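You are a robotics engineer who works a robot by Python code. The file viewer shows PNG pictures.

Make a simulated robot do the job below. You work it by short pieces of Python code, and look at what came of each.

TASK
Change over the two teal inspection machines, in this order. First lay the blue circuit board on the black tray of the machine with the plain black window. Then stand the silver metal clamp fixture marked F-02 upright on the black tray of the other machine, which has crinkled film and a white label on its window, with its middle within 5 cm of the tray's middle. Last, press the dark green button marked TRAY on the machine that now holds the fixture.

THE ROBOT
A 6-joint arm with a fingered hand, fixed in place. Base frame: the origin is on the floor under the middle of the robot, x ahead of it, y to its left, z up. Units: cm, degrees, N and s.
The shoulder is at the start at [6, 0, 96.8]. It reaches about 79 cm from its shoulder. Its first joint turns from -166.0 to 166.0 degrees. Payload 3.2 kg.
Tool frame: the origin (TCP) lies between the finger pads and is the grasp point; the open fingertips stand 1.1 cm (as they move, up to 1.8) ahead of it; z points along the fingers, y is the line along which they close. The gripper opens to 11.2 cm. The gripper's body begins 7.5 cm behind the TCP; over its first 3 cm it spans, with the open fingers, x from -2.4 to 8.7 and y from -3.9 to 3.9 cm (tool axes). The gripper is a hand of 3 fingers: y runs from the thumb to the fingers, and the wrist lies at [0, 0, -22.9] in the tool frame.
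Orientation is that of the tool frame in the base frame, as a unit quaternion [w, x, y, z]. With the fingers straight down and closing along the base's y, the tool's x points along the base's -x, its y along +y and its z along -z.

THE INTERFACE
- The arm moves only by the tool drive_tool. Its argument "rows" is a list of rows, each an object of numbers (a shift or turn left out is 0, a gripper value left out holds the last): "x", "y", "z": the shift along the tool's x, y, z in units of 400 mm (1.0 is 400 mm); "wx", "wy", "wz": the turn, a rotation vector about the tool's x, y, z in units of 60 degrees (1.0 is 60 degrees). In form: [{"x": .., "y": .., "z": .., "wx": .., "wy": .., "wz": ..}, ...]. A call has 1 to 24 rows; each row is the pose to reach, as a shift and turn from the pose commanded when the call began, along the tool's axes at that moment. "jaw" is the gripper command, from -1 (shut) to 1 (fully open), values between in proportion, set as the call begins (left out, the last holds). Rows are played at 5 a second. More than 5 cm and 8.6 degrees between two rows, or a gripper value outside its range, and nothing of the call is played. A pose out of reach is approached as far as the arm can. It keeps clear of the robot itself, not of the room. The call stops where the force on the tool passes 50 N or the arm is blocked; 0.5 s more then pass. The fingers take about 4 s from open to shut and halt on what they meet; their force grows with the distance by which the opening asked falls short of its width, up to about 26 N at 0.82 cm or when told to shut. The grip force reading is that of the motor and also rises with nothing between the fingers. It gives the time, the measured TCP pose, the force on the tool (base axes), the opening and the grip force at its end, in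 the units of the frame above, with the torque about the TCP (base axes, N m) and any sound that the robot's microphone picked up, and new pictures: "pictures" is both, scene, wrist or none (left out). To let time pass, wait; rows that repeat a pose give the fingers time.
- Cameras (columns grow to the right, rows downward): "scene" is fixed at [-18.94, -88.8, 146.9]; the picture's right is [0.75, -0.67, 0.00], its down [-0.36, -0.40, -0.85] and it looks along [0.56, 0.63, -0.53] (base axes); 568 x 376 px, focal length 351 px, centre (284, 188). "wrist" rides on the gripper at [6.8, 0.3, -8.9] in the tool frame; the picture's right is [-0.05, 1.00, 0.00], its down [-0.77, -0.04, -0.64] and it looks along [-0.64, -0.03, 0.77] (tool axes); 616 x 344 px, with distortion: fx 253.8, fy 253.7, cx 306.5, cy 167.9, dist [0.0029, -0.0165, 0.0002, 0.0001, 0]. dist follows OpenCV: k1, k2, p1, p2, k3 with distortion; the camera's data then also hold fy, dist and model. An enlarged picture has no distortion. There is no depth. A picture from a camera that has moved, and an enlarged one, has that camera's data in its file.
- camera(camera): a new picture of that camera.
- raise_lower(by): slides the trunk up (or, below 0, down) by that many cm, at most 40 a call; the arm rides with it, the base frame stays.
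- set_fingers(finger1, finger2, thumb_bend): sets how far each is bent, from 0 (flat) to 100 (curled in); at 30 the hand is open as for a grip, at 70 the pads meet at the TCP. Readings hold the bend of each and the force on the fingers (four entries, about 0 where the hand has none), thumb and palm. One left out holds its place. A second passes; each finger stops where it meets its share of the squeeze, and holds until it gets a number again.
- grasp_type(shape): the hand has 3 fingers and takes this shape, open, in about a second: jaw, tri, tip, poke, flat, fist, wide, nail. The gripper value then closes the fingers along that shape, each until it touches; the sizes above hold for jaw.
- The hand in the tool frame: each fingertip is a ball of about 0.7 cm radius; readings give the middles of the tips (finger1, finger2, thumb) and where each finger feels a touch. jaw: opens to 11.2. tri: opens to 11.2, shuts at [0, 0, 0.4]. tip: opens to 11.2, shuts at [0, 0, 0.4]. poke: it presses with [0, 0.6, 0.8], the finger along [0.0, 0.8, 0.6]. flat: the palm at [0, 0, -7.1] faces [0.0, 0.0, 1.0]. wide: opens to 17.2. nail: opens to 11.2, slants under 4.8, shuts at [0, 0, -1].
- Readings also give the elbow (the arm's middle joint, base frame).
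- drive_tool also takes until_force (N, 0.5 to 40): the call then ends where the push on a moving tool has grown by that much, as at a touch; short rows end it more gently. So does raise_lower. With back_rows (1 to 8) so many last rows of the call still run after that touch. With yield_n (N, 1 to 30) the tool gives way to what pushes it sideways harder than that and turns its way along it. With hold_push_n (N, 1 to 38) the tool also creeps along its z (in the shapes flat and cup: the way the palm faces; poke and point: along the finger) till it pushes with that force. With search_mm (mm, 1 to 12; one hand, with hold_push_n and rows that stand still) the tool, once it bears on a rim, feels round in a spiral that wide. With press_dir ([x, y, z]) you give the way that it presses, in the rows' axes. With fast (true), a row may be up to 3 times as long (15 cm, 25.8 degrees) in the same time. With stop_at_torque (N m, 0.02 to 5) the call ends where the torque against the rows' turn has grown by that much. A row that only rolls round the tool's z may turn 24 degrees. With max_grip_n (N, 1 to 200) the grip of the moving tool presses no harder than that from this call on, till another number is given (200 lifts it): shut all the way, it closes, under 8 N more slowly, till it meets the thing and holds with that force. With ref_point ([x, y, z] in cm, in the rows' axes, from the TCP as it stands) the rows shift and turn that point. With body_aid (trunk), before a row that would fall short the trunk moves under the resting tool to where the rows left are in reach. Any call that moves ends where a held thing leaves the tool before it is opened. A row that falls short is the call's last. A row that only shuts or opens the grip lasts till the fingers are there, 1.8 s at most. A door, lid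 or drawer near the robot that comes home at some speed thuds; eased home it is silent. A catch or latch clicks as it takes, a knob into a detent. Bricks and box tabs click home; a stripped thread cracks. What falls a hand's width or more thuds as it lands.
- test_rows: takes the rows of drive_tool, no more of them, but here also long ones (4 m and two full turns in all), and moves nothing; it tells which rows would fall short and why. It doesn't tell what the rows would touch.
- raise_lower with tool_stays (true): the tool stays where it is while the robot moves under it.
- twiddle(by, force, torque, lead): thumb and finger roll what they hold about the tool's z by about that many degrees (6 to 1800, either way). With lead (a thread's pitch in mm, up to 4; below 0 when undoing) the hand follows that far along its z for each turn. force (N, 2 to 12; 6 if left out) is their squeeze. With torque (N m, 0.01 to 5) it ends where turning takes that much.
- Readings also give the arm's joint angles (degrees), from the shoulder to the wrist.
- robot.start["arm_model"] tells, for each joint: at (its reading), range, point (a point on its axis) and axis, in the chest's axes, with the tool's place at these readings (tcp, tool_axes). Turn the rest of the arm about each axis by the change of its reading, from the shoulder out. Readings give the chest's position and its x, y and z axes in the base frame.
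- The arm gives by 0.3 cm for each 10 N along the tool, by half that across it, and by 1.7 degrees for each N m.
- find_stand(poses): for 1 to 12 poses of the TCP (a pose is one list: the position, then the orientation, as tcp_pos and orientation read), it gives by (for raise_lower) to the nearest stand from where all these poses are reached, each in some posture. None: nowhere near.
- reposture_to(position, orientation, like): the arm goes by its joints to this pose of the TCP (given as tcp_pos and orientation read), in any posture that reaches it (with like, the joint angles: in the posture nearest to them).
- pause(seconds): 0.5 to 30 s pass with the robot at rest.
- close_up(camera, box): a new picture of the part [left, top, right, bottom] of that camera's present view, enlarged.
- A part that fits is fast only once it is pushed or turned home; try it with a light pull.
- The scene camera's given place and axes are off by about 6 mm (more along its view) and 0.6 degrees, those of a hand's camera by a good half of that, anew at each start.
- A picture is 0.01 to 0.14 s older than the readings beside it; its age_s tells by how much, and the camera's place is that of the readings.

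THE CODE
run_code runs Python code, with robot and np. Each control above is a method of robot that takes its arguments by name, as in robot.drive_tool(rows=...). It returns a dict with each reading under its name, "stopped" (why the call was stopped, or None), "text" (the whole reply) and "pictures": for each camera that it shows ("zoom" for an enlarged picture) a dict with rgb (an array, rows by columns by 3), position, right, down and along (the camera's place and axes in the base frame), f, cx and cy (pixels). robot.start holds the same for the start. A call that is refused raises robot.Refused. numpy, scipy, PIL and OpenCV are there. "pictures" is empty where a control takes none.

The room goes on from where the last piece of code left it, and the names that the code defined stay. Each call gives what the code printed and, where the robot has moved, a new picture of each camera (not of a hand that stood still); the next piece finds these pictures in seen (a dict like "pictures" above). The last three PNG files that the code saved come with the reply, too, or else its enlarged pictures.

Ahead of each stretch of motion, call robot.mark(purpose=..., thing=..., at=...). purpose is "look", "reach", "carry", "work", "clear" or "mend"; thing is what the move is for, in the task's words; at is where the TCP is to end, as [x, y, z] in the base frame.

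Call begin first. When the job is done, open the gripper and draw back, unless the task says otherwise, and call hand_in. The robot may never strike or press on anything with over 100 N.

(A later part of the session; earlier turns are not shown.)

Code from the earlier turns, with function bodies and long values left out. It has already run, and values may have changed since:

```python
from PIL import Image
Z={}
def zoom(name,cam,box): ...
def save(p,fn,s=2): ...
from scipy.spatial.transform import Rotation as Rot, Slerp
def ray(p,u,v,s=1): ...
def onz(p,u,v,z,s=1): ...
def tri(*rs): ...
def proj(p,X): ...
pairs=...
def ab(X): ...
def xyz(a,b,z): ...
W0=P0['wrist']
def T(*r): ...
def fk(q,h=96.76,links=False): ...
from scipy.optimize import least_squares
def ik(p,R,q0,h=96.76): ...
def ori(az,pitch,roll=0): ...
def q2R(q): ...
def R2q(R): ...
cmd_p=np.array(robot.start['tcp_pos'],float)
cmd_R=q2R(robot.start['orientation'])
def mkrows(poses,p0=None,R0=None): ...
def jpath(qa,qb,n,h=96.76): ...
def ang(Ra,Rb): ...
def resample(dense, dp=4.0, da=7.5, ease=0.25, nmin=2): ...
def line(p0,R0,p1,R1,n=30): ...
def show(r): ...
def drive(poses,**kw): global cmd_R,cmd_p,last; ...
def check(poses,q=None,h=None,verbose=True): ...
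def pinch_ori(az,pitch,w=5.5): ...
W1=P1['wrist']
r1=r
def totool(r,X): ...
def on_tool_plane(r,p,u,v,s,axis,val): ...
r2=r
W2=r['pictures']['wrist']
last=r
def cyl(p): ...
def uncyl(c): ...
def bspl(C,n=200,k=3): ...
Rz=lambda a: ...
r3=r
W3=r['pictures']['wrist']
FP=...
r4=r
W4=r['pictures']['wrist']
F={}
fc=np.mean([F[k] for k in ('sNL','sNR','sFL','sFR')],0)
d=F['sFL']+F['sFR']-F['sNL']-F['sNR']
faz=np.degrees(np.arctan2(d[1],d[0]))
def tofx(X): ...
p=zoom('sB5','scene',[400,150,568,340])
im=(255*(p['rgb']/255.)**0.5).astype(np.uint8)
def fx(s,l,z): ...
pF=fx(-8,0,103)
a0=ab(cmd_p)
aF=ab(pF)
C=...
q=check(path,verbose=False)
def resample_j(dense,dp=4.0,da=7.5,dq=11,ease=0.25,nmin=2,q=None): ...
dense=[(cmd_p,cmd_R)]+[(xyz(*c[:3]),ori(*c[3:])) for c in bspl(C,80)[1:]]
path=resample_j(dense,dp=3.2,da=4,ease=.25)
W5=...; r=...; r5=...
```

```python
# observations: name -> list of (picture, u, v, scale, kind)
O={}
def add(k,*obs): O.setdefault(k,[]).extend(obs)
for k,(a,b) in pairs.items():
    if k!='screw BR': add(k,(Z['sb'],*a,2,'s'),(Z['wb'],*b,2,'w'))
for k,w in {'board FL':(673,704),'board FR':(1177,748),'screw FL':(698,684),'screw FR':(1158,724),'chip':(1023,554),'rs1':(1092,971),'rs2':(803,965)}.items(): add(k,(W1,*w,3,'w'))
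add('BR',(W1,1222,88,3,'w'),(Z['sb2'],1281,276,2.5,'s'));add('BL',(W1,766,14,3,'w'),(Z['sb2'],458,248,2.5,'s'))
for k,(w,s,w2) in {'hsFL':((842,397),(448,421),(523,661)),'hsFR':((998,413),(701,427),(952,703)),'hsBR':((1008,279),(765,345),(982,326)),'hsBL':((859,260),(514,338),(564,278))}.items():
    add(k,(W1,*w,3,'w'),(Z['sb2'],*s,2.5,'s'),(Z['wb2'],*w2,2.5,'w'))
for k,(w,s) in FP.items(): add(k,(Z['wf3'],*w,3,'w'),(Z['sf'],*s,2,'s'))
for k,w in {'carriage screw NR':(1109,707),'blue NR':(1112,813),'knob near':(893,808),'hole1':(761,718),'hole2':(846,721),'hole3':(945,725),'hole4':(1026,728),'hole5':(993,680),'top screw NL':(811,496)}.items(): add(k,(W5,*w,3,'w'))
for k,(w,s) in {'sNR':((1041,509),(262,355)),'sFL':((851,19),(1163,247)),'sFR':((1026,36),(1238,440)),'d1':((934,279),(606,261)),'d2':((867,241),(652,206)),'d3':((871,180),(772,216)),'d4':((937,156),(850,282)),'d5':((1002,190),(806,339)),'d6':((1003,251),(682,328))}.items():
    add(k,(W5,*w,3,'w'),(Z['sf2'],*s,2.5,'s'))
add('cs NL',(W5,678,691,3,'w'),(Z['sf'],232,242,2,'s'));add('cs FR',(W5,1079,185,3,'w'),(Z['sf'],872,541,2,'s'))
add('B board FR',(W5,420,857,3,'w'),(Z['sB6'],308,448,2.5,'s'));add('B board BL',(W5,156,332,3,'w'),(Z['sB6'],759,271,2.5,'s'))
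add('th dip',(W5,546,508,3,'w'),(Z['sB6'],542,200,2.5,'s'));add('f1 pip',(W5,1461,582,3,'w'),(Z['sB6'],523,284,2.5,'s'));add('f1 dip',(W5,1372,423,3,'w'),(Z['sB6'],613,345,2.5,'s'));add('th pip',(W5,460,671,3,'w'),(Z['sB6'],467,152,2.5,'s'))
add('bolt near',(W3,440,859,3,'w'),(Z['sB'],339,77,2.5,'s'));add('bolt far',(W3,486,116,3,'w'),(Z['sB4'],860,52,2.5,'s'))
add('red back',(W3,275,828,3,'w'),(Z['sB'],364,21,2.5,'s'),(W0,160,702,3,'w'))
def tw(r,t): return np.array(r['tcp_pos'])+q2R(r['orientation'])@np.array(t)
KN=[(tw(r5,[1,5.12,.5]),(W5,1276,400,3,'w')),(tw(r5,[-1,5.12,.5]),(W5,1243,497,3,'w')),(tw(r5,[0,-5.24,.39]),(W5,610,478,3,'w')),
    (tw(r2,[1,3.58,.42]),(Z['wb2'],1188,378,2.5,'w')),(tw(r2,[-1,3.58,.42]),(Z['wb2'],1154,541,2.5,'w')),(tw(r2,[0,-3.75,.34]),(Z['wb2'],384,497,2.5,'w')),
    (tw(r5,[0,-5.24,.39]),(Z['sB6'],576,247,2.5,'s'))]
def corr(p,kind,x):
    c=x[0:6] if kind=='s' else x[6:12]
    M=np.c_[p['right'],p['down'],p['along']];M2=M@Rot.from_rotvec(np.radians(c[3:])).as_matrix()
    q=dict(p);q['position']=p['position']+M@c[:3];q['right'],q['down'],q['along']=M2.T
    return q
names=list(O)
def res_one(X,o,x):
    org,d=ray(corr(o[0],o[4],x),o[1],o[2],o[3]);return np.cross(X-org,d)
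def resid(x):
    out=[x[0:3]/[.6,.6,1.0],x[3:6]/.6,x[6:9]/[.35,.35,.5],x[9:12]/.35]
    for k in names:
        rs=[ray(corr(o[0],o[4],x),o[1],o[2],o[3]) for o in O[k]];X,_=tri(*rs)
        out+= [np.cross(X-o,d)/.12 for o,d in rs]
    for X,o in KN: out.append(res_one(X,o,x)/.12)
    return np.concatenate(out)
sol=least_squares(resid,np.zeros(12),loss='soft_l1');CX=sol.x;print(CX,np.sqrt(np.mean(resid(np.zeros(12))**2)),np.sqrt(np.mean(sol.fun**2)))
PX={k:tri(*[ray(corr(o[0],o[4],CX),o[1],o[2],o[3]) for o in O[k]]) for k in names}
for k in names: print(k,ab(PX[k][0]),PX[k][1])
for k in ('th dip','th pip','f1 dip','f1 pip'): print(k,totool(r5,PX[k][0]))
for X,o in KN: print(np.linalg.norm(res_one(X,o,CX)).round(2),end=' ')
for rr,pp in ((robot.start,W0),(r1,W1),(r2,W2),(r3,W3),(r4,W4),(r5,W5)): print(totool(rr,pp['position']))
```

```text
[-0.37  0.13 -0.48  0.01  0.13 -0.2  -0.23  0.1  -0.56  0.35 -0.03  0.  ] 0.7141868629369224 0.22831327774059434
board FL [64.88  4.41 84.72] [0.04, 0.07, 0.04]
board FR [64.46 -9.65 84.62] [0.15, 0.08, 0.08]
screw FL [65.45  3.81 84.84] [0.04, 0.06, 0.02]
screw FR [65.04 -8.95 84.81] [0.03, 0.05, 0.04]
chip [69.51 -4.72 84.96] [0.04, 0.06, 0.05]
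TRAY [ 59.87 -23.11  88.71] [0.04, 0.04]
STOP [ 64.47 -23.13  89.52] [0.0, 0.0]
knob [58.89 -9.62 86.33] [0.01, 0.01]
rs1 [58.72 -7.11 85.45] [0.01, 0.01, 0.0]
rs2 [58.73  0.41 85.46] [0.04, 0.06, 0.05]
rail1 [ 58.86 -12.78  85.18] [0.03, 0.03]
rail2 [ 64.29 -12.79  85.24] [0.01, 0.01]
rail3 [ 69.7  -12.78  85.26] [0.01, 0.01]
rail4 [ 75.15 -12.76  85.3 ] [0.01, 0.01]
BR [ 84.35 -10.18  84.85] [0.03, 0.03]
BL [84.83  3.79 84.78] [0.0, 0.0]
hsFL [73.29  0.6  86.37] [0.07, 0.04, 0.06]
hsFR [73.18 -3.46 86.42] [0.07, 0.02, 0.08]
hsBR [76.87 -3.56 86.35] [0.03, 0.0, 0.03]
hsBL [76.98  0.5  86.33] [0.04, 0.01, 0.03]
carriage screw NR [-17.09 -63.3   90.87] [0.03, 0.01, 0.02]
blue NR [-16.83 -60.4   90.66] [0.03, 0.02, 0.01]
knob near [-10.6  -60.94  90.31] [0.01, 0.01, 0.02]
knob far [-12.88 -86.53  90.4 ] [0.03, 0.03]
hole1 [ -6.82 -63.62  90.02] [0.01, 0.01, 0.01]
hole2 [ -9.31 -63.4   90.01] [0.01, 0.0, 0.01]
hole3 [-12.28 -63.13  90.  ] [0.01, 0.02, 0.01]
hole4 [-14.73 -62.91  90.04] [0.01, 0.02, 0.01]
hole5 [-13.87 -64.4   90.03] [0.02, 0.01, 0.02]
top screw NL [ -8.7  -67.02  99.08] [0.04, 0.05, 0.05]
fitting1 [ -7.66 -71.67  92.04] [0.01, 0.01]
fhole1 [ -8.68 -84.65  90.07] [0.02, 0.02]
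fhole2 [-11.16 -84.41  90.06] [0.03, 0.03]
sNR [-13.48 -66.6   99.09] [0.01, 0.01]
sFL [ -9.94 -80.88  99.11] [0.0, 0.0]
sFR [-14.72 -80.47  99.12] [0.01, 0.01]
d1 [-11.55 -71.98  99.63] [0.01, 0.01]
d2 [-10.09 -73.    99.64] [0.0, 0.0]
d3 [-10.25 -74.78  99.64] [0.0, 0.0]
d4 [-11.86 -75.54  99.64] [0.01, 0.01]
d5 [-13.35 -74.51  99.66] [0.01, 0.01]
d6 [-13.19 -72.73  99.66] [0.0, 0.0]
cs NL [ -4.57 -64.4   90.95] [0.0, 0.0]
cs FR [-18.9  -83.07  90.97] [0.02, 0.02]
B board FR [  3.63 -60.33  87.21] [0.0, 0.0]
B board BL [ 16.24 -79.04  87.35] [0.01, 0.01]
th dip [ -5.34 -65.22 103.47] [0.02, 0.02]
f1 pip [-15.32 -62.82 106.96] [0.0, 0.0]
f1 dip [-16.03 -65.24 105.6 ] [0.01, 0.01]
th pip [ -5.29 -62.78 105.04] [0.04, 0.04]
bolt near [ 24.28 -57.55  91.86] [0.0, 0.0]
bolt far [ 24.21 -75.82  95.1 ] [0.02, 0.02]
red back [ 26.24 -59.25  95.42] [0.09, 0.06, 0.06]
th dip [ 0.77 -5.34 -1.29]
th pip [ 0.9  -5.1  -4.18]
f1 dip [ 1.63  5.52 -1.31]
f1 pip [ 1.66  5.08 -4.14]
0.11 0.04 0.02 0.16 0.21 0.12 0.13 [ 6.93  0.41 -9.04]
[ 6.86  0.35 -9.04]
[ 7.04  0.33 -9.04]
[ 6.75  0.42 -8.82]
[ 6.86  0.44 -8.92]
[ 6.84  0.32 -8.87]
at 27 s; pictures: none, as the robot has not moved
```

```python
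cs=lambda p:corr(p,'s',CX);cw=lambda p:corr(p,'w',CX)
sc=[PX[k][0] for k in ('top screw NL','sNR','sFL','sFR')]
fc=np.mean(sc,0);d=sc[2]+sc[3]-sc[0]-sc[1];faz=np.degrees(np.arctan2(d[1],d[0]));print(ab(fc),faz)
for k,(w,s) in {'labNL':((909,137),None),'labFL':((912,53),(1133,317)),'labFR':((964,56),(1151,376))}.items():
    if s: print(k,tofx(tri(ray(cw(W5),*w,3),ray(cs(Z['sf2']),*s,2.5))[0]))
def on_fx(p,u,v,s,axis,val):
    o,d=ray(p,u,v,s);o=tofx(o);d=Rz(-faz)@d;return o+d*(val-o[axis])/d[axis]
for u,v in ((400,455),(900,503),(400,412),(900,458)): print('edge',on_fx(cs(Z['sf2']),u,v,2.5,1,-3.15))
for u,v in ((790,380),(1063,380),(900,560),(900,548)): print('w edge',on_fx(cw(W5),u,v,3,2,98.6))
print('cs',[tofx(PX[k][0]) for k in ('cs NL','cs FR','carriage screw NR','knob near','knob far')])
print('tube apex',tofx(tri(ray(cw(Z['wf3']),1600,462,3),ray(cs(Z['sf2']),520,478,2.5))[0]),tofx(tri(ray(cw(Z['wf3']),1704,464,3),ray(cs(Z['sf2']),590,640,2.5))[0]))
for nm,rr,pp,s,pts in (('30',robot.start,W0,3,{'th pip':(505,655,.9),'th dip':(505,509,.77),'f1 pip':(1433,572,1.7),'f1 dip':(1403,423,1.63)}),
  ('38',r5,W5,3,{'th pip':(460,671,.9),'th dip':(546,508,.77),'f1 pip':(1461,582,1.7),'f1 dip':(1372,423,1.63)}),
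  ('45',r1,W1,3,{'th pip':(470,665,.9),'th dip':(608,505,.77),'f1 pip':(1443,575,1.7),'f1 dip':(1322,419,1.63)}),
  ('49',r2,W2,1,{'th pip':(161,220,.9),'th dip':(211,168,.77),'f1 pip':(475,190,1.7),'f1 dip':(431,139.5,1.63)}),
  ('64/54',r3,W3,3,{'th pip':(583,622,.9),'th dip':(745,488,.77),'f2 pip':(1306,668,-.3),'f2 dip':(1203,520,-.37)})):
    print(nm,{k:on_tool_plane(rr,cw(pp),u,v,s,0,x)[1:] for k,(u,v,x) in pts.items()})
for k,(u,v,x) in {'palm edge':(970,988,2.2),'palm edge b':(970,988,1.5),'f1 mcp':(1310,985,1),'th mcp':(625,1040,0)}.items(): print(k,on_tool_plane(r5,cw(W5),u,v,3,0,x))
for k,(u,v,z) in {'knobL':(232,770,86.35),'knobR':(1383,798,86.35),'s4':(805,803,85.45),'back foot':(850,478,83.8),'back outer':(700,440,85.2)}.items():
    print(k,ab(onz(cs(Z['sA2']),u,v,z,3)))
for k,(u,v,z) in {'backL':(205,45,86.2),'backR':(1318,68,86.2),'back topL':(200,22,87.5),'back topR':(1318,48,87.5),'back outer':(1300,18,87.5)}.items():
    print(k,ab(onz(cw(W5),u,v,z,3)))
print('B s4',ab(onz(cs(Z['sB']),233,404,87.8,2.5)))
save(zoom('sH','scene',[318,165,393,225]),'a.png',2.5)
```

```text
[-11.71 -73.74  99.1 ] -50.10757432184794
labFL [ 6.18  0.71 98.92]
labFR [ 6.17 -0.72 98.93]
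edge [-4.86 -3.15 98.03]
edge [ 2.31 -3.15 97.99]
edge [-4.99 -3.15 98.83]
edge [ 2.15 -3.15 98.82]
w edge [-4.01  3.08 98.6 ]
w edge [-3.52 -3.13 98.6 ]
w edge [-8.06  0.46 98.6 ]
w edge [-7.8   0.47 98.6 ]
cs [array([-9.94,  6.28, 90.95]), array([ 9.93, -6.33, 90.97]), array([-9.92, -6.28, 90.87]), array([-12.85,  -0.03,  90.31]), array([12.84, -0.03, 90.4 ])]
tube apex [-1.95  1.43 94.28] [-1.25 -1.97 93.9 ]
30 {'th pip': array([-4.66, -4.13]), 'th dip': array([-5.88, -1.4 ]), 'f1 pip': array([ 5.02, -4.12]), 'f1 dip': array([ 6.06, -1.41])}
38 {'th pip': array([-5.09, -4.23]), 'th dip': array([-5.32, -1.33]), 'f1 pip': array([ 5.05, -4.18]), 'f1 dip': array([ 5.51, -1.33])}
45 {'th pip': array([-5. , -4.3]), 'th dip': array([-4.44, -1.46]), 'f1 pip': array([ 4.98, -4.23]), 'f1 dip': array([ 5.01, -1.34])}
49 {'th pip': array([-5.05, -4.08]), 'th dip': array([-4.25, -1.21]), 'f1 pip': array([ 4.99, -3.95]), 'f1 dip': array([ 4.79, -0.99])}
64/54 {'th pip': array([-3.79, -3.64]), 'th dip': array([-2.46, -1.16]), 'f2 pip': array([ 4.4 , -3.63]), 'f2 dip': array([ 4.01, -0.86])}
palm edge [ 2.2   0.16 -7.73]
palm edge b [ 1.5   0.17 -7.5 ]
f1 mcp [ 1.    2.56 -7.36]
th mcp [ 0.   -2.63 -7.35]
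knobL [58.51 40.08 86.35]
knobR [58.8  -9.61 86.35]
s4 [58.7  15.37 85.45]
back foot [104.49  30.8   83.8 ]
back outer [106.03  39.4   85.2 ]
backL [ 19.96 -95.79  86.2 ]
backR [-35.2  -96.08  86.2 ]
back topL [ 19.25 -95.66  87.5 ]
back topR [-34.37 -95.88  87.5 ]
back outer [-33.95 -98.08  87.5 ]
B s4 [ -7.57 -50.3   87.8 ]
sH (376, 568, 3) {'position': array([-18.94, -88.8 , 146.9 ]), 'right': array([ 0.75, -0.67,  0.  ]), 'down': array([-0.36, -0.4 , -0.85]), 'along': array([ 0.56,  0.63, -0.53]), 'f': 2201.9, 'cx': -164.1, 'cy': 144.1, 'age_s': 0.045}
at 27 s; pictures: a.png
```

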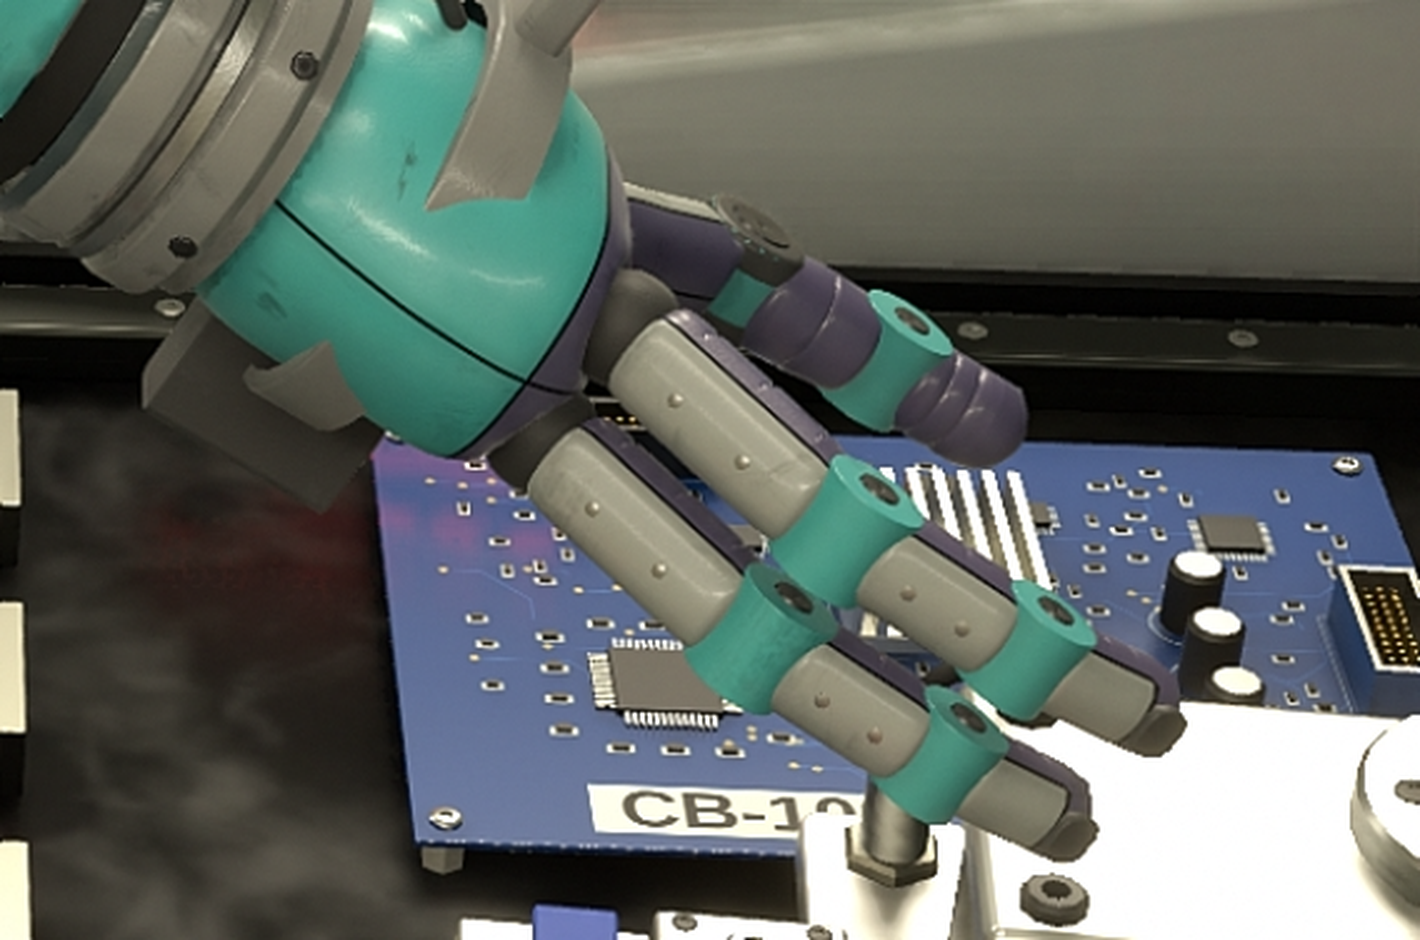

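```python
def finger_pts(kind,ty):
    if kind=='th':
        T_=[.8,2.1,3.78,4.29,5.26,6.3];D=[1.65,2.75,4.15,4.5,5.32,5.9];Pp=[3.6,4.3,4.95,5.0,5.05,4.7];x=0;sg=-1;rad=[.88,.82,.75]
    else:
        T_=[.7,2.1,2.9,3.55,4.2,5.1,6.2];D=[2.1,3.4,4.1,4.65,5.0,5.5,6.06];Pp=[4.0,4.6,4.85,4.99,5.0,5.05,5.0];x=1 if kind=='f1' else -1;sg=1;rad=[.78,.72,.66]
    dy=np.interp(ty,T_,D);py=np.interp(ty,T_,Pp)
    pz=-7.5+np.sqrt(4.08**2-(py-2.6)**2);dz=pz+np.sqrt(2.9**2-(py-dy)**2)
    return np.array([[x,sg*2.6,-7.5],[x,sg*py,pz],[x,sg*dy,dz],[x,sg*ty,.4]]),rad
def sdbox(P,c,h):
    q=np.abs(P-c)-h;return np.linalg.norm(np.maximum(q,0),axis=-1)+np.minimum(q.max(-1),0)
def sdcyl(P,c,r,z0,z1):
    q=np.c_[np.hypot(P[:,0]-c[0],P[:,1]-c[1])-r,np.abs(P[:,2]-(z0+z1)/2)-(z1-z0)/2];return np.linalg.norm(np.maximum(q,0),axis=-1)+np.minimum(q.max(-1),0)
def sdfix(P):
    return np.min([sdbox(P,[0,0,98.46],[7.87,3.15,.46]),sdcyl(P,(0,0),2.55,98.5,99.65)]+[sdcyl(P,(-6.94,l),.55,89,99.12) for l in (2.39,-2.39)],0)
def gaps(pos,yaw,pitch,roll,tys):
    R=ori(yaw,pitch,roll);out={}
    for kind,ty in tys.items():
        J,rad=finger_pts(kind,ty);J=J@R.T+pos
        for nm,ii in (('prox',[0]),('tip',[1,2])):
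            best=(9,None)
            for i in ii:
                P=J[i]+np.linspace(0,1,40)[:,None]*(J[i+1]-J[i]);dd=sdfix(P)-rad[i];j=dd.argmin()
                if dd[j]<best[0]: best=(dd[j],P[j])
            out[kind+' '+nm]=best
    g=np.array([[x,y,-7.15] for x in np.linspace(-2.4,2.4,25) for y in np.linspace(-3.5,3.5,15)])@R.T+pos;dd=sdfix(g);out['palm']=(dd.min(),g[dd.argmin()])
    g=np.array([[x,y,-8.9] for x in np.linspace(-4.4,-2.4,10) for y in (-.7,.7)])@R.T+pos;dd=sdfix(g);out['block']=(dd.min(),g[dd.argmin()])
    return out
for tyt,tyf in ((2.0,2.0),(2.4,2.3),(2.7,2.5)):
    tys={'th':tyt,'f2':tyf,'f1':3.9}
    def f(x):
        g=gaps(np.array([x[0],x[4],x[1]]),-1.5,x[2],x[3],tys)
        R=ori(-1.5,x[2],x[3]);mid=(R@[-.5,0,-1])[1]+x[4]
        return [g['th tip'][0],g['f2 tip'][0],min(g['th prox'][0],g['f2 prox'][0]),g['palm'][0]-.15,mid]
    s=least_squares(f,[-1,97.6,24,-8,0],diff_step=None);print(tys,s.x,s.cost.round(4),'R',55.6+22.9*np.cos(np.radians(s.x[2]))-s.x[0])
    for k,v in gaps(np.array([s.x[0],s.x[4],s.x[1]]),-1.5,s.x[2],s.x[3],tys).items(): print('   ',k,round(v[0],2),v[1])
```

```text
{'th': 2.0, 'f2': 2.0, 'f1': 3.9} [ -0.25  95.92  48.05 -10.92   0.18] 0.011 R 71.16195444454623
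    th prox -0.09 [-4.09  3.87 99.25]
    th tip -0.04 [-2.43  3.69 97.44]
    f2 prox 0.09 [-3.89 -3.8  99.5 ]
    f2 tip 0.01 [-2.22 -3.77 97.62]
    f1 prox 1.17 [ -1.81  -4.44 100.38]
    f1 tip 0.3 [ 0.67 -3.96 97.48]
    palm 0.16 [-7.14  2.85 99.28]
    block 1.58 [ -8.86   0.43 100.14]
{'th': 2.4, 'f2': 2.3, 'f1': 3.9} [ -0.46  96.35  44.22 -13.66   0.14] 0.0017 R 72.47113327313599
    th prox -0.03 [-4.74  3.86 99.39]
    th tip -0.02 [-2.75  3.75 97.47]
    f2 prox 0.43 [-4.07 -4.02 99.76]
    f2 tip 0.01 [-2.03 -3.81 97.69]
    f1 prox 1.52 [ -2.09  -4.44 100.82]
    f1 tip -0.09 [ 0.86 -3.62 97.67]
    palm 0.16 [-7.71  3.16 99.08]
    block 1.8 [ -9.18   0.27 100.15]
{'th': 2.7, 'f2': 2.5, 'f1': 3.9} [ -0.57  96.71  40.96 -15.44   0.11] 0.0 R 73.46735329183696
    th prox 0.0 [-5.13  3.88 99.41]
    th tip -0.0 [-2.87  3.77 97.47]
    f2 prox 0.69 [ -4.29  -4.09 100.04]
    f2 tip -0.0 [-1.72 -3.8  97.68]
    f1 prox 1.81 [ -2.36  -4.4  101.19]
    f1 tip -0.38 [ 0.95 -3.43 97.96]
    palm 0.15 [-7.95  2.55 99.05]
    block 1.94 [ -9.35   0.19 100.17]
at 27 s; pictures: none, as the robot has not moved
```

```python
for tyt,tyf in ((2.3,2.3),(2.8,2.7)):
  tys={'th':tyt,'f2':tyf,'f1':3.9}
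  for pitch in (5,10,15,20,24,28):
    for s0 in (-3.2,-2.4,-1.6,-0.8):
        def f(x):
            g=gaps(np.array([s0,x[2],x[0]]),-1.5,pitch,x[1],tys)
            R=ori(-1.5,pitch,x[1]);mid=(R@[-.5,0,-1])[1]+x[2]
            return [g['th tip'][0],g['f2 tip'][0],mid]
        s=least_squares(f,[97.2,-6,0],bounds=([96,-20,-1],[97.9,5,1]),x_scale=[.1,1,.1])
        g=gaps(np.array([s0,s.x[2],s.x[0]]),-1.5,pitch,s.x[1],tys)
        print(tyt,pitch,s0,s.x,'R %.1f'%(55.6+22.9*np.cos(np.radians(pitch))-s0),' '.join('%s %.2f@%.1f'%(k,v[0],v[1][0]) for k,v in g.items()))
```

```text
7   0.07] R 81.4 th prox 0.02@-8.3 th tip 0.00@-5.0 f2 prox 0.14@-8.3 f2 tip 0.00@-4.6 f1 prox 0.65@-8.2 f1 tip -0.18@-2.6 palm 2.23@-10.0 block 4.65@-12.4
2.3 10 -2.4 [ 97.49 -11.27   0.07] R 80.6 th prox -0.35@-8.1 th tip 0.00@-4.2 f2 prox -0.28@-8.2 f2 tip 0.00@-3.8 f1 prox 0.51@-7.9 f1 tip -0.18@-1.8 palm 1.44@-9.3 block 3.88@-11.6
2.3 10 -1.6 [ 97.49 -11.27   0.07] R 79.8 th prox -0.71@-7.9 th tip 0.00@-3.4 f2 prox -0.69@-7.9 f2 tip 0.00@-3.0 f1 prox 0.36@-7.4 f1 tip -0.18@-1.0 palm 0.66@-8.5 block 3.13@-10.8
2.3 10 -0.8 [ 97.49 -11.27   0.07] R 79.0 th prox -1.00@-7.7 th tip 0.00@-2.6 f2 prox -1.02@-7.6 f2 tip 0.00@-2.2 f1 prox 0.32@-6.8 f1 tip -0.18@-0.2 palm -0.09@-7.8 block 2.40@-10.0
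2.3 15 -3.2 [ 97.34 -11.72   0.07] R 80.9 th prox -0.06@-8.3 th tip -0.00@-5.2 f2 prox 0.09@-8.3 f2 tip 0.00@-4.7 f1 prox 0.88@-8.0 f1 tip -0.25@-2.5 palm 2.16@-10.0 block 4.55@-12.4
2.3 15 -2.4 [ 97.34 -11.72   0.07] R 80.1 th prox -0.40@-8.1 th tip -0.00@-4.4 f2 prox -0.32@-8.1 f2 tip 0.00@-3.9 f1 prox 0.76@-7.5 f1 tip -0.25@-1.7 palm 1.39@-9.2 block 3.76@-11.6
2.3 15 -1.6 [ 97.34 -11.72   0.07] R 79.3 th prox -0.74@-7.9 th tip -0.00@-3.6 f2 prox -0.74@-7.9 f2 tip 0.00@-3.1 f1 prox 0.69@-7.0 f1 tip -0.25@-0.9 palm 0.62@-8.5 block 2.97@-10.8
2.3 15 -0.8 [ 97.34 -11.72   0.07] R 78.5 th prox -1.01@-7.7 th tip -0.00@-2.8 f2 prox -0.96@-7.4 f2 tip 0.00@-2.3 f1 prox 0.71@-6.5 f1 tip -0.25@-0.1 palm -0.11@-7.8 block 2.18@-10.0
2.3 20 -3.2 [ 97.18 -12.22   0.08] R 80.3 th prox -0.09@-8.2 th tip -0.00@-5.3 f2 prox 0.02@-8.3 f2 tip 0.00@-4.8 f1 prox 1.09@-7.5 f1 tip -0.26@-2.3 palm 2.10@-9.9 block 4.47@-12.3
2.3 20 -2.4 [ 97.18 -12.22   0.08] R 79.5 th prox -0.44@-8.1 th tip -0.00@-4.5 f2 prox -0.40@-8.1 f2 tip 0.00@-4.0 f1 prox 0.99@-7.1 f1 tip -0.26@-1.5 palm 1.34@-9.1 block 3.67@-11.5
2.3 20 -1.6 [ 97.18 -12.22   0.08] R 78.7 th prox -0.79@-7.9 th tip -0.00@-3.7 f2 prox -0.62@-7.7 f2 tip 0.00@-3.2 f1 prox 1.00@-6.6 f1 tip -0.26@-0.7 palm 0.60@-8.5 block 2.87@-10.7
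2.3 20 -0.8 [ 97.18 -12.22   0.08] R 77.9 th prox -0.89@-7.3 th tip -0.00@-2.9 f2 prox -0.65@-7.3 f2 tip 0.00@-2.4 f1 prox 1.08@-6.3 f1 tip -0.26@0.1 palm -0.10@-7.8 block 2.07@-9.9
2.3 24 -3.2 [ 97.04 -12.66   0.08] R 79.7 th prox -0.13@-8.2 th tip -0.00@-5.4 f2 prox -0.03@-8.2 f2 tip 0.00@-4.9 f1 prox 1.20@-7.2 f1 tip -0.28@-2.2 palm 2.05@-9.8 block 4.38@-12.2
2.3 24 -2.4 [ 97.04 -12.66   0.08] R 78.9 th prox -0.49@-8.1 th tip -0.00@-4.6 f2 prox -0.32@-7.9 f2 tip 0.00@-4.1 f1 prox 1.18@-6.8 f1 tip -0.28@-1.4 palm 1.32@-9.0 block 3.58@-11.4
2.3 24 -1.6 [ 97.04 -12.66   0.08] R 78.1 th prox -0.70@-7.7 th tip -0.00@-3.8 f2 prox -0.34@-7.3 f2 tip 0.00@-3.3 f1 prox 1.25@-6.4 f1 tip -0.28@-0.6 palm 0.59@-8.4 block 2.78@-10.6
2.3 24 -0.8 [ 97.04 -12.66   0.08] R 77.3 th prox -0.70@-6.9 th tip -0.00@-3.0 f2 prox -0.43@-6.9 f2 tip 0.00@-2.5 f1 prox 1.29@-4.7 f1 tip -0.28@0.2 palm -0.09@-7.8 block 1.98@-9.8
2.3 28 -3.2 [ 96.9  -13.17   0.08] R 79.0 th prox -0.18@-8.2 th tip 0.00@-5.6 f2 prox -0.01@-8.1 f2 tip -0.00@-4.9 f1 prox 1.32@-6.9 f1 tip -0.29@-2.1 palm 2.01@-9.7 block 4.25@-12.1
2.3 28 -2.4 [ 96.9  -13.17   0.08] R 78.2 th prox -0.52@-8.0 th tip 0.00@-4.8 f2 prox -0.11@-7.7 f2 tip -0.00@-4.1 f1 prox 1.37@-6.5 f1 tip -0.29@-1.3 palm 1.30@-9.0 block 3.45@-11.3
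2.3 28 -1.6 [ 96.9  -13.17   0.08] R 77.4 th prox -0.55@-7.3 th tip 0.00@-4.0 f2 prox -0.15@-7.1 f2 tip -0.00@-3.3 f1 prox 1.42@-5.0 f1 tip -0.29@-0.5 palm 0.60@-8.4 block 2.65@-10.5
2.3 28 -0.8 [ 96.9  -13.17   0.08] R 76.6 th prox -0.55@-6.5 th tip 0.00@-3.2 f2 prox -0.14@-6.7 f2 tip -0.00@-2.5 f1 prox 1.42@-4.2 f1 tip -0.29@0.3 palm -0.05@-7.8 block 1.85@-9.7
2.8 5 -3.2 [ 97.71 -10.6    0.06] R 81.6 th prox 0.24@-8.4 th tip 0.00@-4.5 f2 prox 0.26@-8.4 f2 tip 0.00@-3.7 f1 prox 0.51@-8.3 f1 tip -0.03@-2.7 palm 2.32@-10.2 block 4.75@-12.3
2.8 5 -2.4 [ 97.71 -10.6    0.06] R 80.8 th prox -0.14@-8.2 th tip 0.00@-3.7 f2 prox -0.17@-8.2 f2 tip 0.00@-2.9 f1 prox 0.25@-8.1 f1 tip -0.03@-1.9 palm 1.52@-9.4 block 4.01@-11.5
2.8 5 -1.6 [ 97.71 -10.6    0.06] R 80.0 th prox -0.49@-8.0 th tip 0.00@-2.9 f2 prox -0.59@-8.0 f2 tip 0.00@-2.1 f1 prox 0.11@-7.6 f1 tip -0.03@-1.1 palm 0.73@-8.6 block 3.31@-10.7
2.8 5 -0.8 [ 97.71 -10.6    0.06] R 79.2 th prox -0.70@-7.9 th tip 0.00@-2.1 f2 prox -0.67@-7.3 f2 tip 0.00@-1.3 f1 prox -0.05@-7.5 f1 tip -0.03@-0.3 palm -0.06@-7.8 block 2.66@-9.9
2.8 10 -3.2 [ 97.62 -11.23   0.07] R 81.4 th prox 0.12@-8.4 th tip -0.00@-4.5 f2 prox 0.23@-8.5 f2 tip -0.00@-3.9 f1 prox 0.77@-8.2 f1 tip -0.11@-2.6 palm 2.26@-10.1 block 4.62@-12.4
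2.8 10 -2.4 [ 97.62 -11.23   0.07] R 80.6 th prox -0.27@-8.2 th tip -0.00@-3.7 f2 prox -0.21@-8.2 f2 tip -0.00@-3.1 f1 prox 0.65@-7.9 f1 tip -0.11@-1.8 palm 1.47@-9.3 block 3.84@-11.6
2.8 10 -1.6 [ 97.62 -11.23   0.07] R 79.8 th prox -0.64@-8.0 th tip -0.00@-2.9 f2 prox -0.64@-7.9 f2 tip -0.00@-2.3 f1 prox 0.48@-7.4 f1 tip -0.11@-1.0 palm 0.69@-8.6 block 3.08@-10.8
2.8 10 -0.8 [ 97.62 -11.23   0.07] R 79.0 th prox -0.98@-7.8 th tip -0.00@-2.1 f2 prox -0.99@-7.6 f2 tip -0.00@-1.5 f1 prox 0.45@-6.8 f1 tip -0.11@-0.2 palm -0.08@-7.8 block 2.34@-10.0
2.8 15 -3.2 [ 97.53 -11.83   0.07] R 80.9 th prox 0.08@-8.3 th tip 0.00@-4.6 f2 prox 0.18@-8.4 f2 tip 0.00@-4.0 f1 prox 1.06@-8.0 f1 tip -0.19@-2.4 palm 2.21@-10.0 block 4.53@-12.4
2.8 15 -2.4 [ 97.53 -11.83   0.07] R 80.1 th prox -0.30@-8.1 th tip 0.00@-3.8 f2 prox -0.26@-8.2 f2 tip 0.00@-3.2 f1 prox 0.94@-7.4 f1 tip -0.19@-1.6 palm 1.44@-9.2 block 3.74@-11.6
2.8 15 -1.6 [ 97.53 -11.83   0.07] R 79.3 th prox -0.68@-8.0 th tip 0.00@-3.0 f2 prox -0.70@-7.9 f2 tip 0.00@-2.4 f1 prox 0.88@-7.0 f1 tip -0.19@-0.8 palm 0.67@-8.5 block 2.94@-10.8
2.8 15 -0.8 [ 97.53 -11.83   0.07] R 78.5 th prox -0.98@-7.7 th tip 0.00@-2.2 f2 prox -0.79@-7.3 f2 tip 0.00@-1.6 f1 prox 0.90@-6.5 f1 tip -0.19@-0.0 palm -0.06@-7.8 block 2.15@-10.0
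2.8 20 -3.2 [ 97.43 -12.54   0.08] R 80.3 th prox 0.05@-8.4 th tip -0.00@-4.9 f2 prox 0.13@-8.3 f2 tip -0.00@-4.0 f1 prox 1.31@-7.5 f1 tip -0.27@-2.3 palm 2.18@-9.9 block 4.47@-12.3
2.8 20 -2.4 [ 97.43 -12.54   0.08] R 79.5 th prox -0.34@-8.2 th tip -0.00@-4.1 f2 prox -0.22@-8.0 f2 tip -0.00@-3.2 f1 prox 1.24@-7.1 f1 tip -0.27@-1.5 palm 1.43@-9.2 block 3.67@-11.5
2.8 20 -1.6 [ 97.43 -12.54   0.08] R 78.7 th prox -0.69@-7.9 th tip -0.00@-3.3 f2 prox -0.34@-7.7 f2 tip -0.00@-2.4 f1 prox 1.26@-6.6 f1 tip -0.27@-0.7 palm 0.68@-8.5 block 2.87@-10.7
2.8 20 -0.8 [ 97.43 -12.54   0.08] R 77.9 th prox -0.70@-7.1 th tip -0.00@-2.5 f2 prox -0.44@-7.1 f2 tip -0.00@-1.6 f1 prox 1.34@-6.2 f1 tip -0.27@0.1 palm -0.03@-7.8 block 2.07@-9.9
2.8 24 -3.2 [ 97.33 -13.21   0.09] R 79.7 th prox 0.01@-8.3 th tip -0.00@-5.1 f2 prox 0.18@-8.2 f2 tip 0.00@-4.1 f1 prox 1.48@-7.1 f1 tip -0.30@-2.2 palm 2.17@-9.9 block 4.38@-12.2
2.8 24 -2.4 [ 97.33 -13.21   0.09] R 78.9 th prox -0.38@-8.1 th tip -0.00@-4.3 f2 prox -0.00@-8.0 f2 tip 0.00@-3.3 f1 prox 1.48@-6.7 f1 tip -0.30@-1.4 palm 1.44@-9.2 block 3.58@-11.4
2.8 24 -1.6 [ 97.33 -13.21   0.09] R 78.1 th prox -0.48@-7.6 th tip -0.00@-3.5 f2 prox -0.03@-7.3 f2 tip 0.00@-2.5 f1 prox 1.56@-6.3 f1 tip -0.30@-0.6 palm 0.71@-8.5 block 2.78@-10.6
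2.8 24 -0.8 [ 97.33 -13.21   0.09] R 77.3 th prox -0.48@-6.8 th tip -0.00@-2.7 f2 prox -0.11@-6.9 f2 tip 0.00@-1.7 f1 prox 1.59@-4.6 f1 tip -0.30@0.2 palm -0.02@-7.9 block 1.98@-9.8
2.8 28 -3.2 [ 97.23 -13.99   0.09] R 79.0 th prox -0.04@-8.3 th tip 0.00@-5.2 f2 prox 0.32@-8.1 f2 tip 0.00@-4.1 f1 prox 1.66@-6.8 f1 tip -0.33@-2.0 palm 2.16@-9.8 block 4.27@-12.1
2.8 28 -2.4 [ 97.23 -13.99   0.09] R 78.2 th prox -0.30@-7.9 th tip 0.00@-4.4 f2 prox 0.27@-7.6 f2 tip 0.00@-3.3 f1 prox 1.72@-6.4 f1 tip -0.33@-1.2 palm 1.46@-9.2 block 3.48@-11.3
2.8 28 -1.6 [ 97.23 -13.99   0.09] R 77.4 th prox -0.31@-7.1 th tip 0.00@-3.6 f2 prox 0.20@-7.0 f2 tip 0.00@-2.5 f1 prox 1.76@-4.8 f1 tip -0.33@-0.4 palm 0.76@-8.5 block 2.70@-10.5
2.8 28 -0.8 [ 97.23 -13.99   0.09] R 76.6 th prox -0.31@-6.3 th tip 0.00@-2.8 f2 prox 0.24@-6.6 f2 tip 0.00@-1.7 f1 prox 1.76@-4.0 f1 tip -0.33@0.4 palm 0.06@-7.9 block 1.92@-9.7
at 27 s; pictures: none, as the robot has not moved
```

```python
gpos=np.array([-0.9,0.15,98.47]);gR=ori(faz,20,2)
for k,v in gaps(gpos,0,20,2,{'th':3.75,'f1':3.3,'f2':3.2}).items(): print(k,round(v[0],2),v[1])
st=tofx(cmd_p);print(st)
Cg=[[*st,-1.5,29,-8.6],[-5,0.15,100.6,-.5,23,-2],[*gpos,0,20,2]]
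B=bspl(Cg,40)
for c in B[::5]:
    g=gaps(c[:3],*c[3:],{'th':4.9,'f1':4.8,'f2':4.8});k=min(g,key=lambda k:g[k][0]);print(c,k,round(g[k][0],2))
dense=[(cmd_p,cmd_R)]+[(fx(*c[:3]),ori(faz+c[3],c[4],c[5])) for c in B[1:]]
path=resample_j(dense,dp=1.2,da=3,ease=.3);q=check(path)
def wristdist(p,R,h=96.76): return np.linalg.norm(p-22.88*R[:,2]-np.array([5.93,.05,h]))
for haz in (45,50,54,59):
  for Rr in (76,76.5,77):
    p=uncyl([58.3,Rr,96.15]);R=ori(haz,20,2);print(haz,Rr,round(wristdist(p,R),2),*ik(p,R,[-59,70,0,30,-20,15,90]),ab(p+Rz(haz)@[.9,-.15,0]))
```

```text
th prox 0.87 [ -6.78   3.59 100.74]
th tip -0.0 [-0.48  3.9  98.46]
f1 prox 1.54 [ -5.32  -4.22 100.98]
f1 tip -0.41 [-0.22 -3.18 99.16]
f2 prox -0.21 [-7.2  -3.24 99.57]
f2 tip -0.07 [-1.44 -3.4  97.47]
palm 0.45 [-8.29  1.22 99.07]
block 2.23 [-10.08   0.93  99.28]
[ -7.96   0.31 103.  ]
[ -7.96   0.31 103.    -1.5   29.    -8.6 ] th tip 3.06
[ -7.21   0.27 102.4   -1.26  27.55  -6.99] f2 tip 2.55
[ -6.41   0.24 101.82  -1.03  26.19  -5.46] f2 tip 2.03
[ -5.58   0.21 101.24  -0.82  24.92  -4.02] f2 tip 1.49
[ -4.72   0.19 100.67  -0.62  23.75  -2.65] f2 tip 1.08
[ -3.82   0.17 100.11  -0.45  22.67  -1.37] f2 tip 0.86
[-2.88  0.16 99.55 -0.28 21.69 -0.16] f2 tip 0.83
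[-1.91  0.15 99.01 -0.13 20.8   0.96] f2 prox 0.49
[-0.9   0.15 98.47  0.   20.    2.  ] f2 prox -0.18
[-10.7  -65.91 102.94] [62. 31.  0. 81. 46. 14. 24.] 0.0
[-10.74 -66.13 102.76] [62. 31.  0. 81. 50. 13. 21.] 0.0
[-10.79 -66.49 102.48] [62. 32.  0. 81. 56. 12. 16.] 0.0
[-10.85 -67.   102.09] [62. 33.  0. 80. 65. 12.  8.] 0.0
[-10.93 -67.6  101.66] [62. 35.  0. 80. 75. 11. -0.] 0.0
[-11.01 -68.26 101.2 ] [62. 36.  0. 79. 85. 11. -9.] 0.0
[-11.1  -69.02 100.69] [ 62.  38.   0.  77.  93.  12. -17.] 0.0
[-11.19 -69.89 100.15] [ 62.  40.   0.  76. 101.  12. -23.] 0.0
[-11.29 -70.83  99.58] [ 62.  42.   0.  74. 106.  13. -27.] 0.0
[-11.38 -71.71  99.09] [ 61.  44.   0.  71. 109.  13. -29.] 0.0
[-11.44 -72.34  98.74] [ 61.  46.   0.  69. 110.  13. -30.] 0.0
[-11.47 -72.73  98.54] [ 61.  47.   0.  68. 110.  13. -30.] 0.0
[-11.48 -72.86  98.47] [ 61.  47.   0.  68. 111.  13. -30.] 0.0
45 76 55.75 [-63.43  70.14   0.    26.5  -58.04  25.84 141.25] 4.6691792248340374e-14 [79.1  13.09 96.15]
45 76.5 56.25 [-63.35  76.13   0.    14.   -48.96  30.8  128.54] 0.13445908865840778 [79.59 13.21 96.15]
45 77 56.74 [-63.19  76.37   0.    14.   -48.99  29.75 129.11] 0.5568966611631821 [80.08 13.32 96.15]
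50 76 55.28 [-61.55  66.77   0.    33.55 -51.97  17.05 138.42] 1.0470518680602333e-12 [79.11 13.17 96.15]
50 76.5 55.77 [-61.52  70.26   0.    26.25 -43.7   20.26 128.14] 3.405463356287714e-14 [79.6  13.29 96.15]
50 77 56.27 [-61.46  76.15   0.    14.   -35.52  26.15 116.3 ] 0.15069726651055076 [80.09 13.4  96.15]
54 76 55.05 [-60.    65.54   0.    36.12 -36.89  11.71 124.65] 4.794094620912595e-11 [79.12 13.23 96.15]
54 76.5 55.55 [-59.98  68.47   0.    30.01 -29.82  14.9  115.81] 7.824532928812682e-14 [79.6  13.35 96.15]
54 77 56.04 [-59.97  73.73   0.    18.94 -23.51  21.14 106.02] 1.4235350596355538e-10 [80.09 13.46 96.15]
59 76 54.97 [-58.03  65.12   0.    36.99   4.22   9.17  82.91] 2.324363383050109e-13 [79.11 13.31 96.15]
59 76.5 55.47 [-58.04  67.91   0.    31.17   1.55  12.65  83.85] 3.100224418988549e-13 [79.6  13.43 96.15]
59 77 55.96 [-58.04  72.33   0.    21.9   -1.31  18.26  83.9 ] 5.496995159477294e-11 [80.09 13.54 96.15]
at 27 s; pictures: none, as the robot has not moved
```

```python
gpos=np.array([-1.1,0.2,98.55])
Cg=[[*st,-1.5,29,-8.6],[-5,0.2,100.6,-.5,24.5,-2],[*gpos,0,22,2]]
B=bspl(Cg,40)
dense=[(cmd_p,cmd_R)]+[(fx(*c[:3]),ori(faz+c[3],c[4],c[5])) for c in B[1:]]
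path=resample_j(dense,dp=1.0,da=3,ease=.3)
robot.mark(purpose='reach',thing='clamp fixture F-02',at=[float(v) for v in fx(*gpos)])
r=drive(path,until_force=5,pictures='both');r6=r;W6=r['pictures']['wrist']
print(tofx(r['tcp_pos']),[tofx(tw(r,t)) for t in r['fingertips']])
save(W6,'a.png',2.5)
save(zoom('sG','scene',[340,180,455,256]),'b.png',2.5)
```

```text
stopped None | time_s 31.5 | tcp_pos [43.28, -59.6, 98.35] | orientation [0.227, 0.746, -0.367, 0.507] | contact_force [-0.1, -0.3, 0.6] | ft_torque [0.02, -0.01, -0.02] | finger_gap 8.97 | grip_force 0.0 | bend [38.0, 38.0, 38.0] | finger forces [0.0, 0.0, 0.1, 0.0, 0.1, 0.0] | fingertips [[0.98, 5.12, 0.54], [-1.08, 5.11, 0.56], [0.02, -5.26, 0.39]] | joint angles [61.2, 47.3, 0.0, 65.9, 88.8, 11.7, -6.9] | chest position [-0.07, 0.05, 96.76] | ab [-11.54 -72.75  98.35]
   joints allow a turn about the tool's z of [180.0, -170.0]
err [-0.03 -0.15 -0.2 ] 0.56
[-1.01  0.08 98.35] [array([-0.22, -5.07, 98.88]), array([-0.99, -4.99, 96.97]), array([-0.55,  5.34, 98.4 ])]
sG (376, 568, 3) {'position': array([-18.94, -88.8 , 146.9 ]), 'right': array([ 0.75, -0.67,  0.  ]), 'down': array([-0.36, -0.4 , -0.85]), 'along': array([ 0.56,  0.63, -0.53]), 'f': 1735.5, 'cx': -276.6, 'cy': 39.8, 'age_s': 0.021}
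at 32 s; pictures: scene, wrist, a.png, b.png
```

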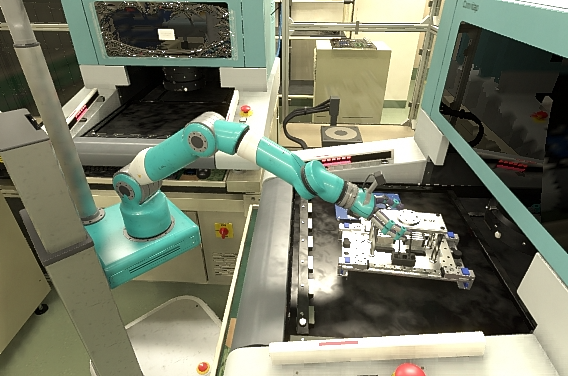

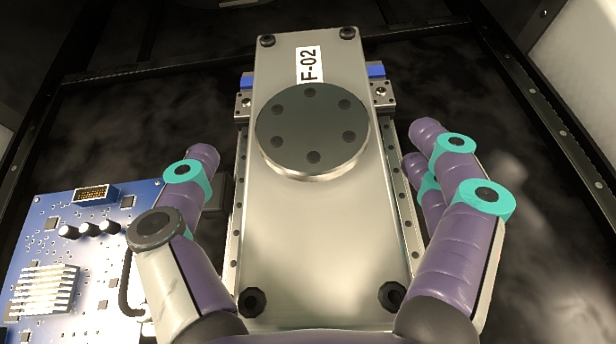

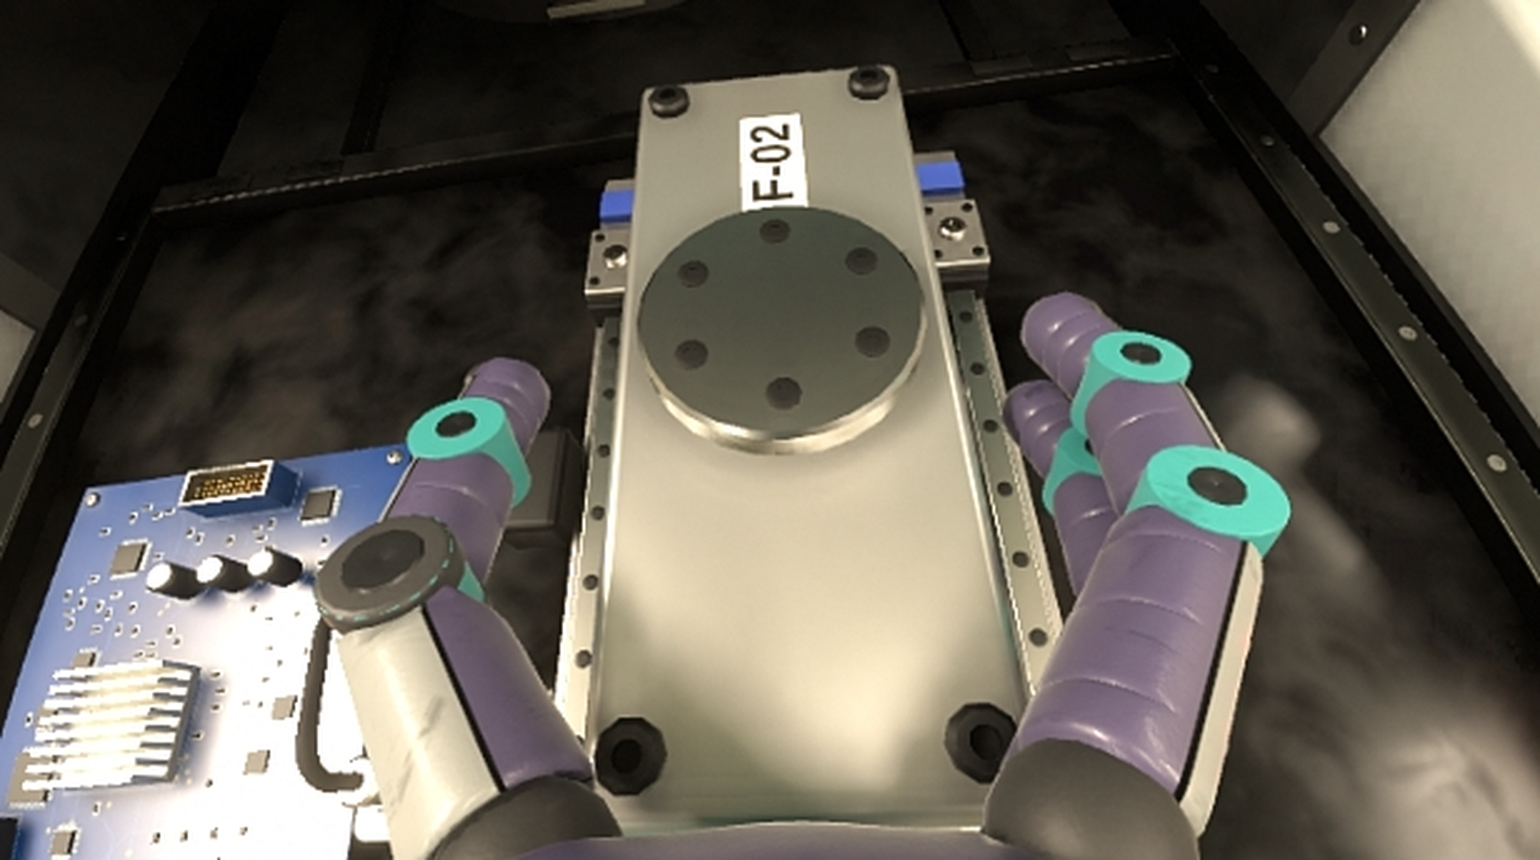

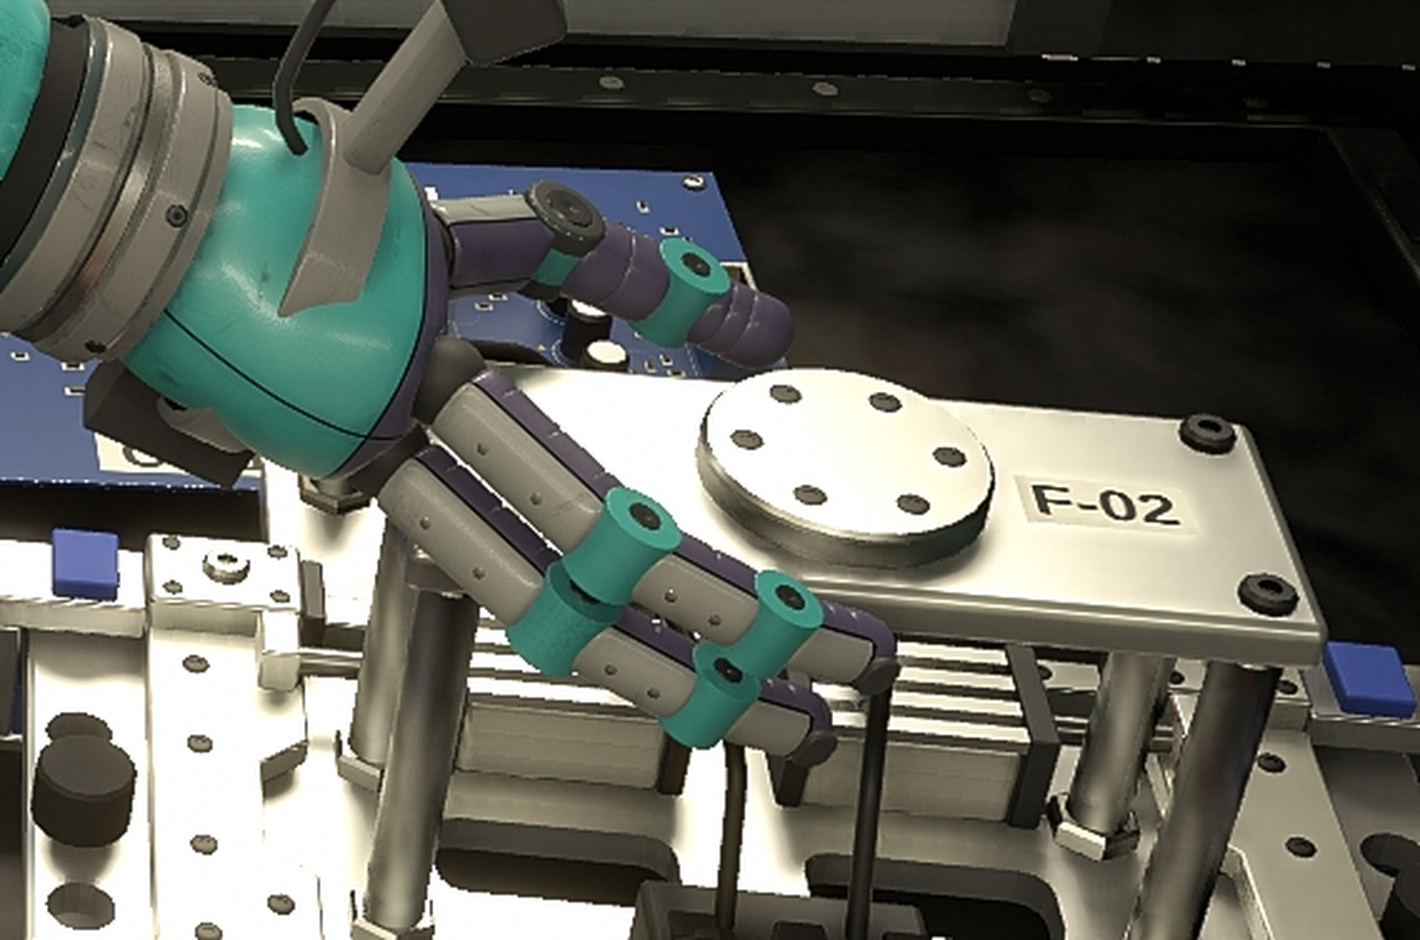

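```python
FM={k:tofx(PX[k][0]) for k in ('top screw NL','sNR','sFL','sFR','d1','d2','d3','d4','d5','d6','cs FR','cs NL','carriage screw NR','knob near','knob far','blue NR')}
FM['cs FL']=np.array([9.93,6.28,90.95])
def fitfix(obs,x0=None):
    # obs: (name, corrected picture, u, v, scale); returns the place of the plate's middle (z 98.46 point) and rotation
    rs=[(FM[k]-[0,0,98.46],*ray(p,u,v,s)) for k,p,u,v,s in obs]
    def f(x):
        R=Rot.from_euler('ZYX',x[3:],degrees=True).as_matrix()
        return np.concatenate([np.cross(x[:3]+R@m-o,d) for m,o,d in rs])
    s=least_squares(f,[fc[0],fc[1],98.46,faz,0,0] if x0 is None else x0);return s.x,np.sqrt(np.mean(s.fun**2))
w6={'top screw NL':(628,757),'sNR':(986,741),'sFL':(669,96),'sFR':(868,77),'d1':(784,393),'d2':(691,353),'d3':(693,273),'d4':(775,230),'d5':(861,260),'d6':(872,341),'cs FR':(953,228),'cs FL':(616,255)}
x,e=fitfix([(k,cw(W6),*uv,2.5) for k,uv in w6.items()]);print(tofx(x[:3]),x[3]-faz,x[4:],e)
```

```text
[ 0.06  0.08 98.39] -0.09767727933154902 [0.03 0.05] 0.014619631763793025
at 32 s; pictures: none, as the robot has not moved
```

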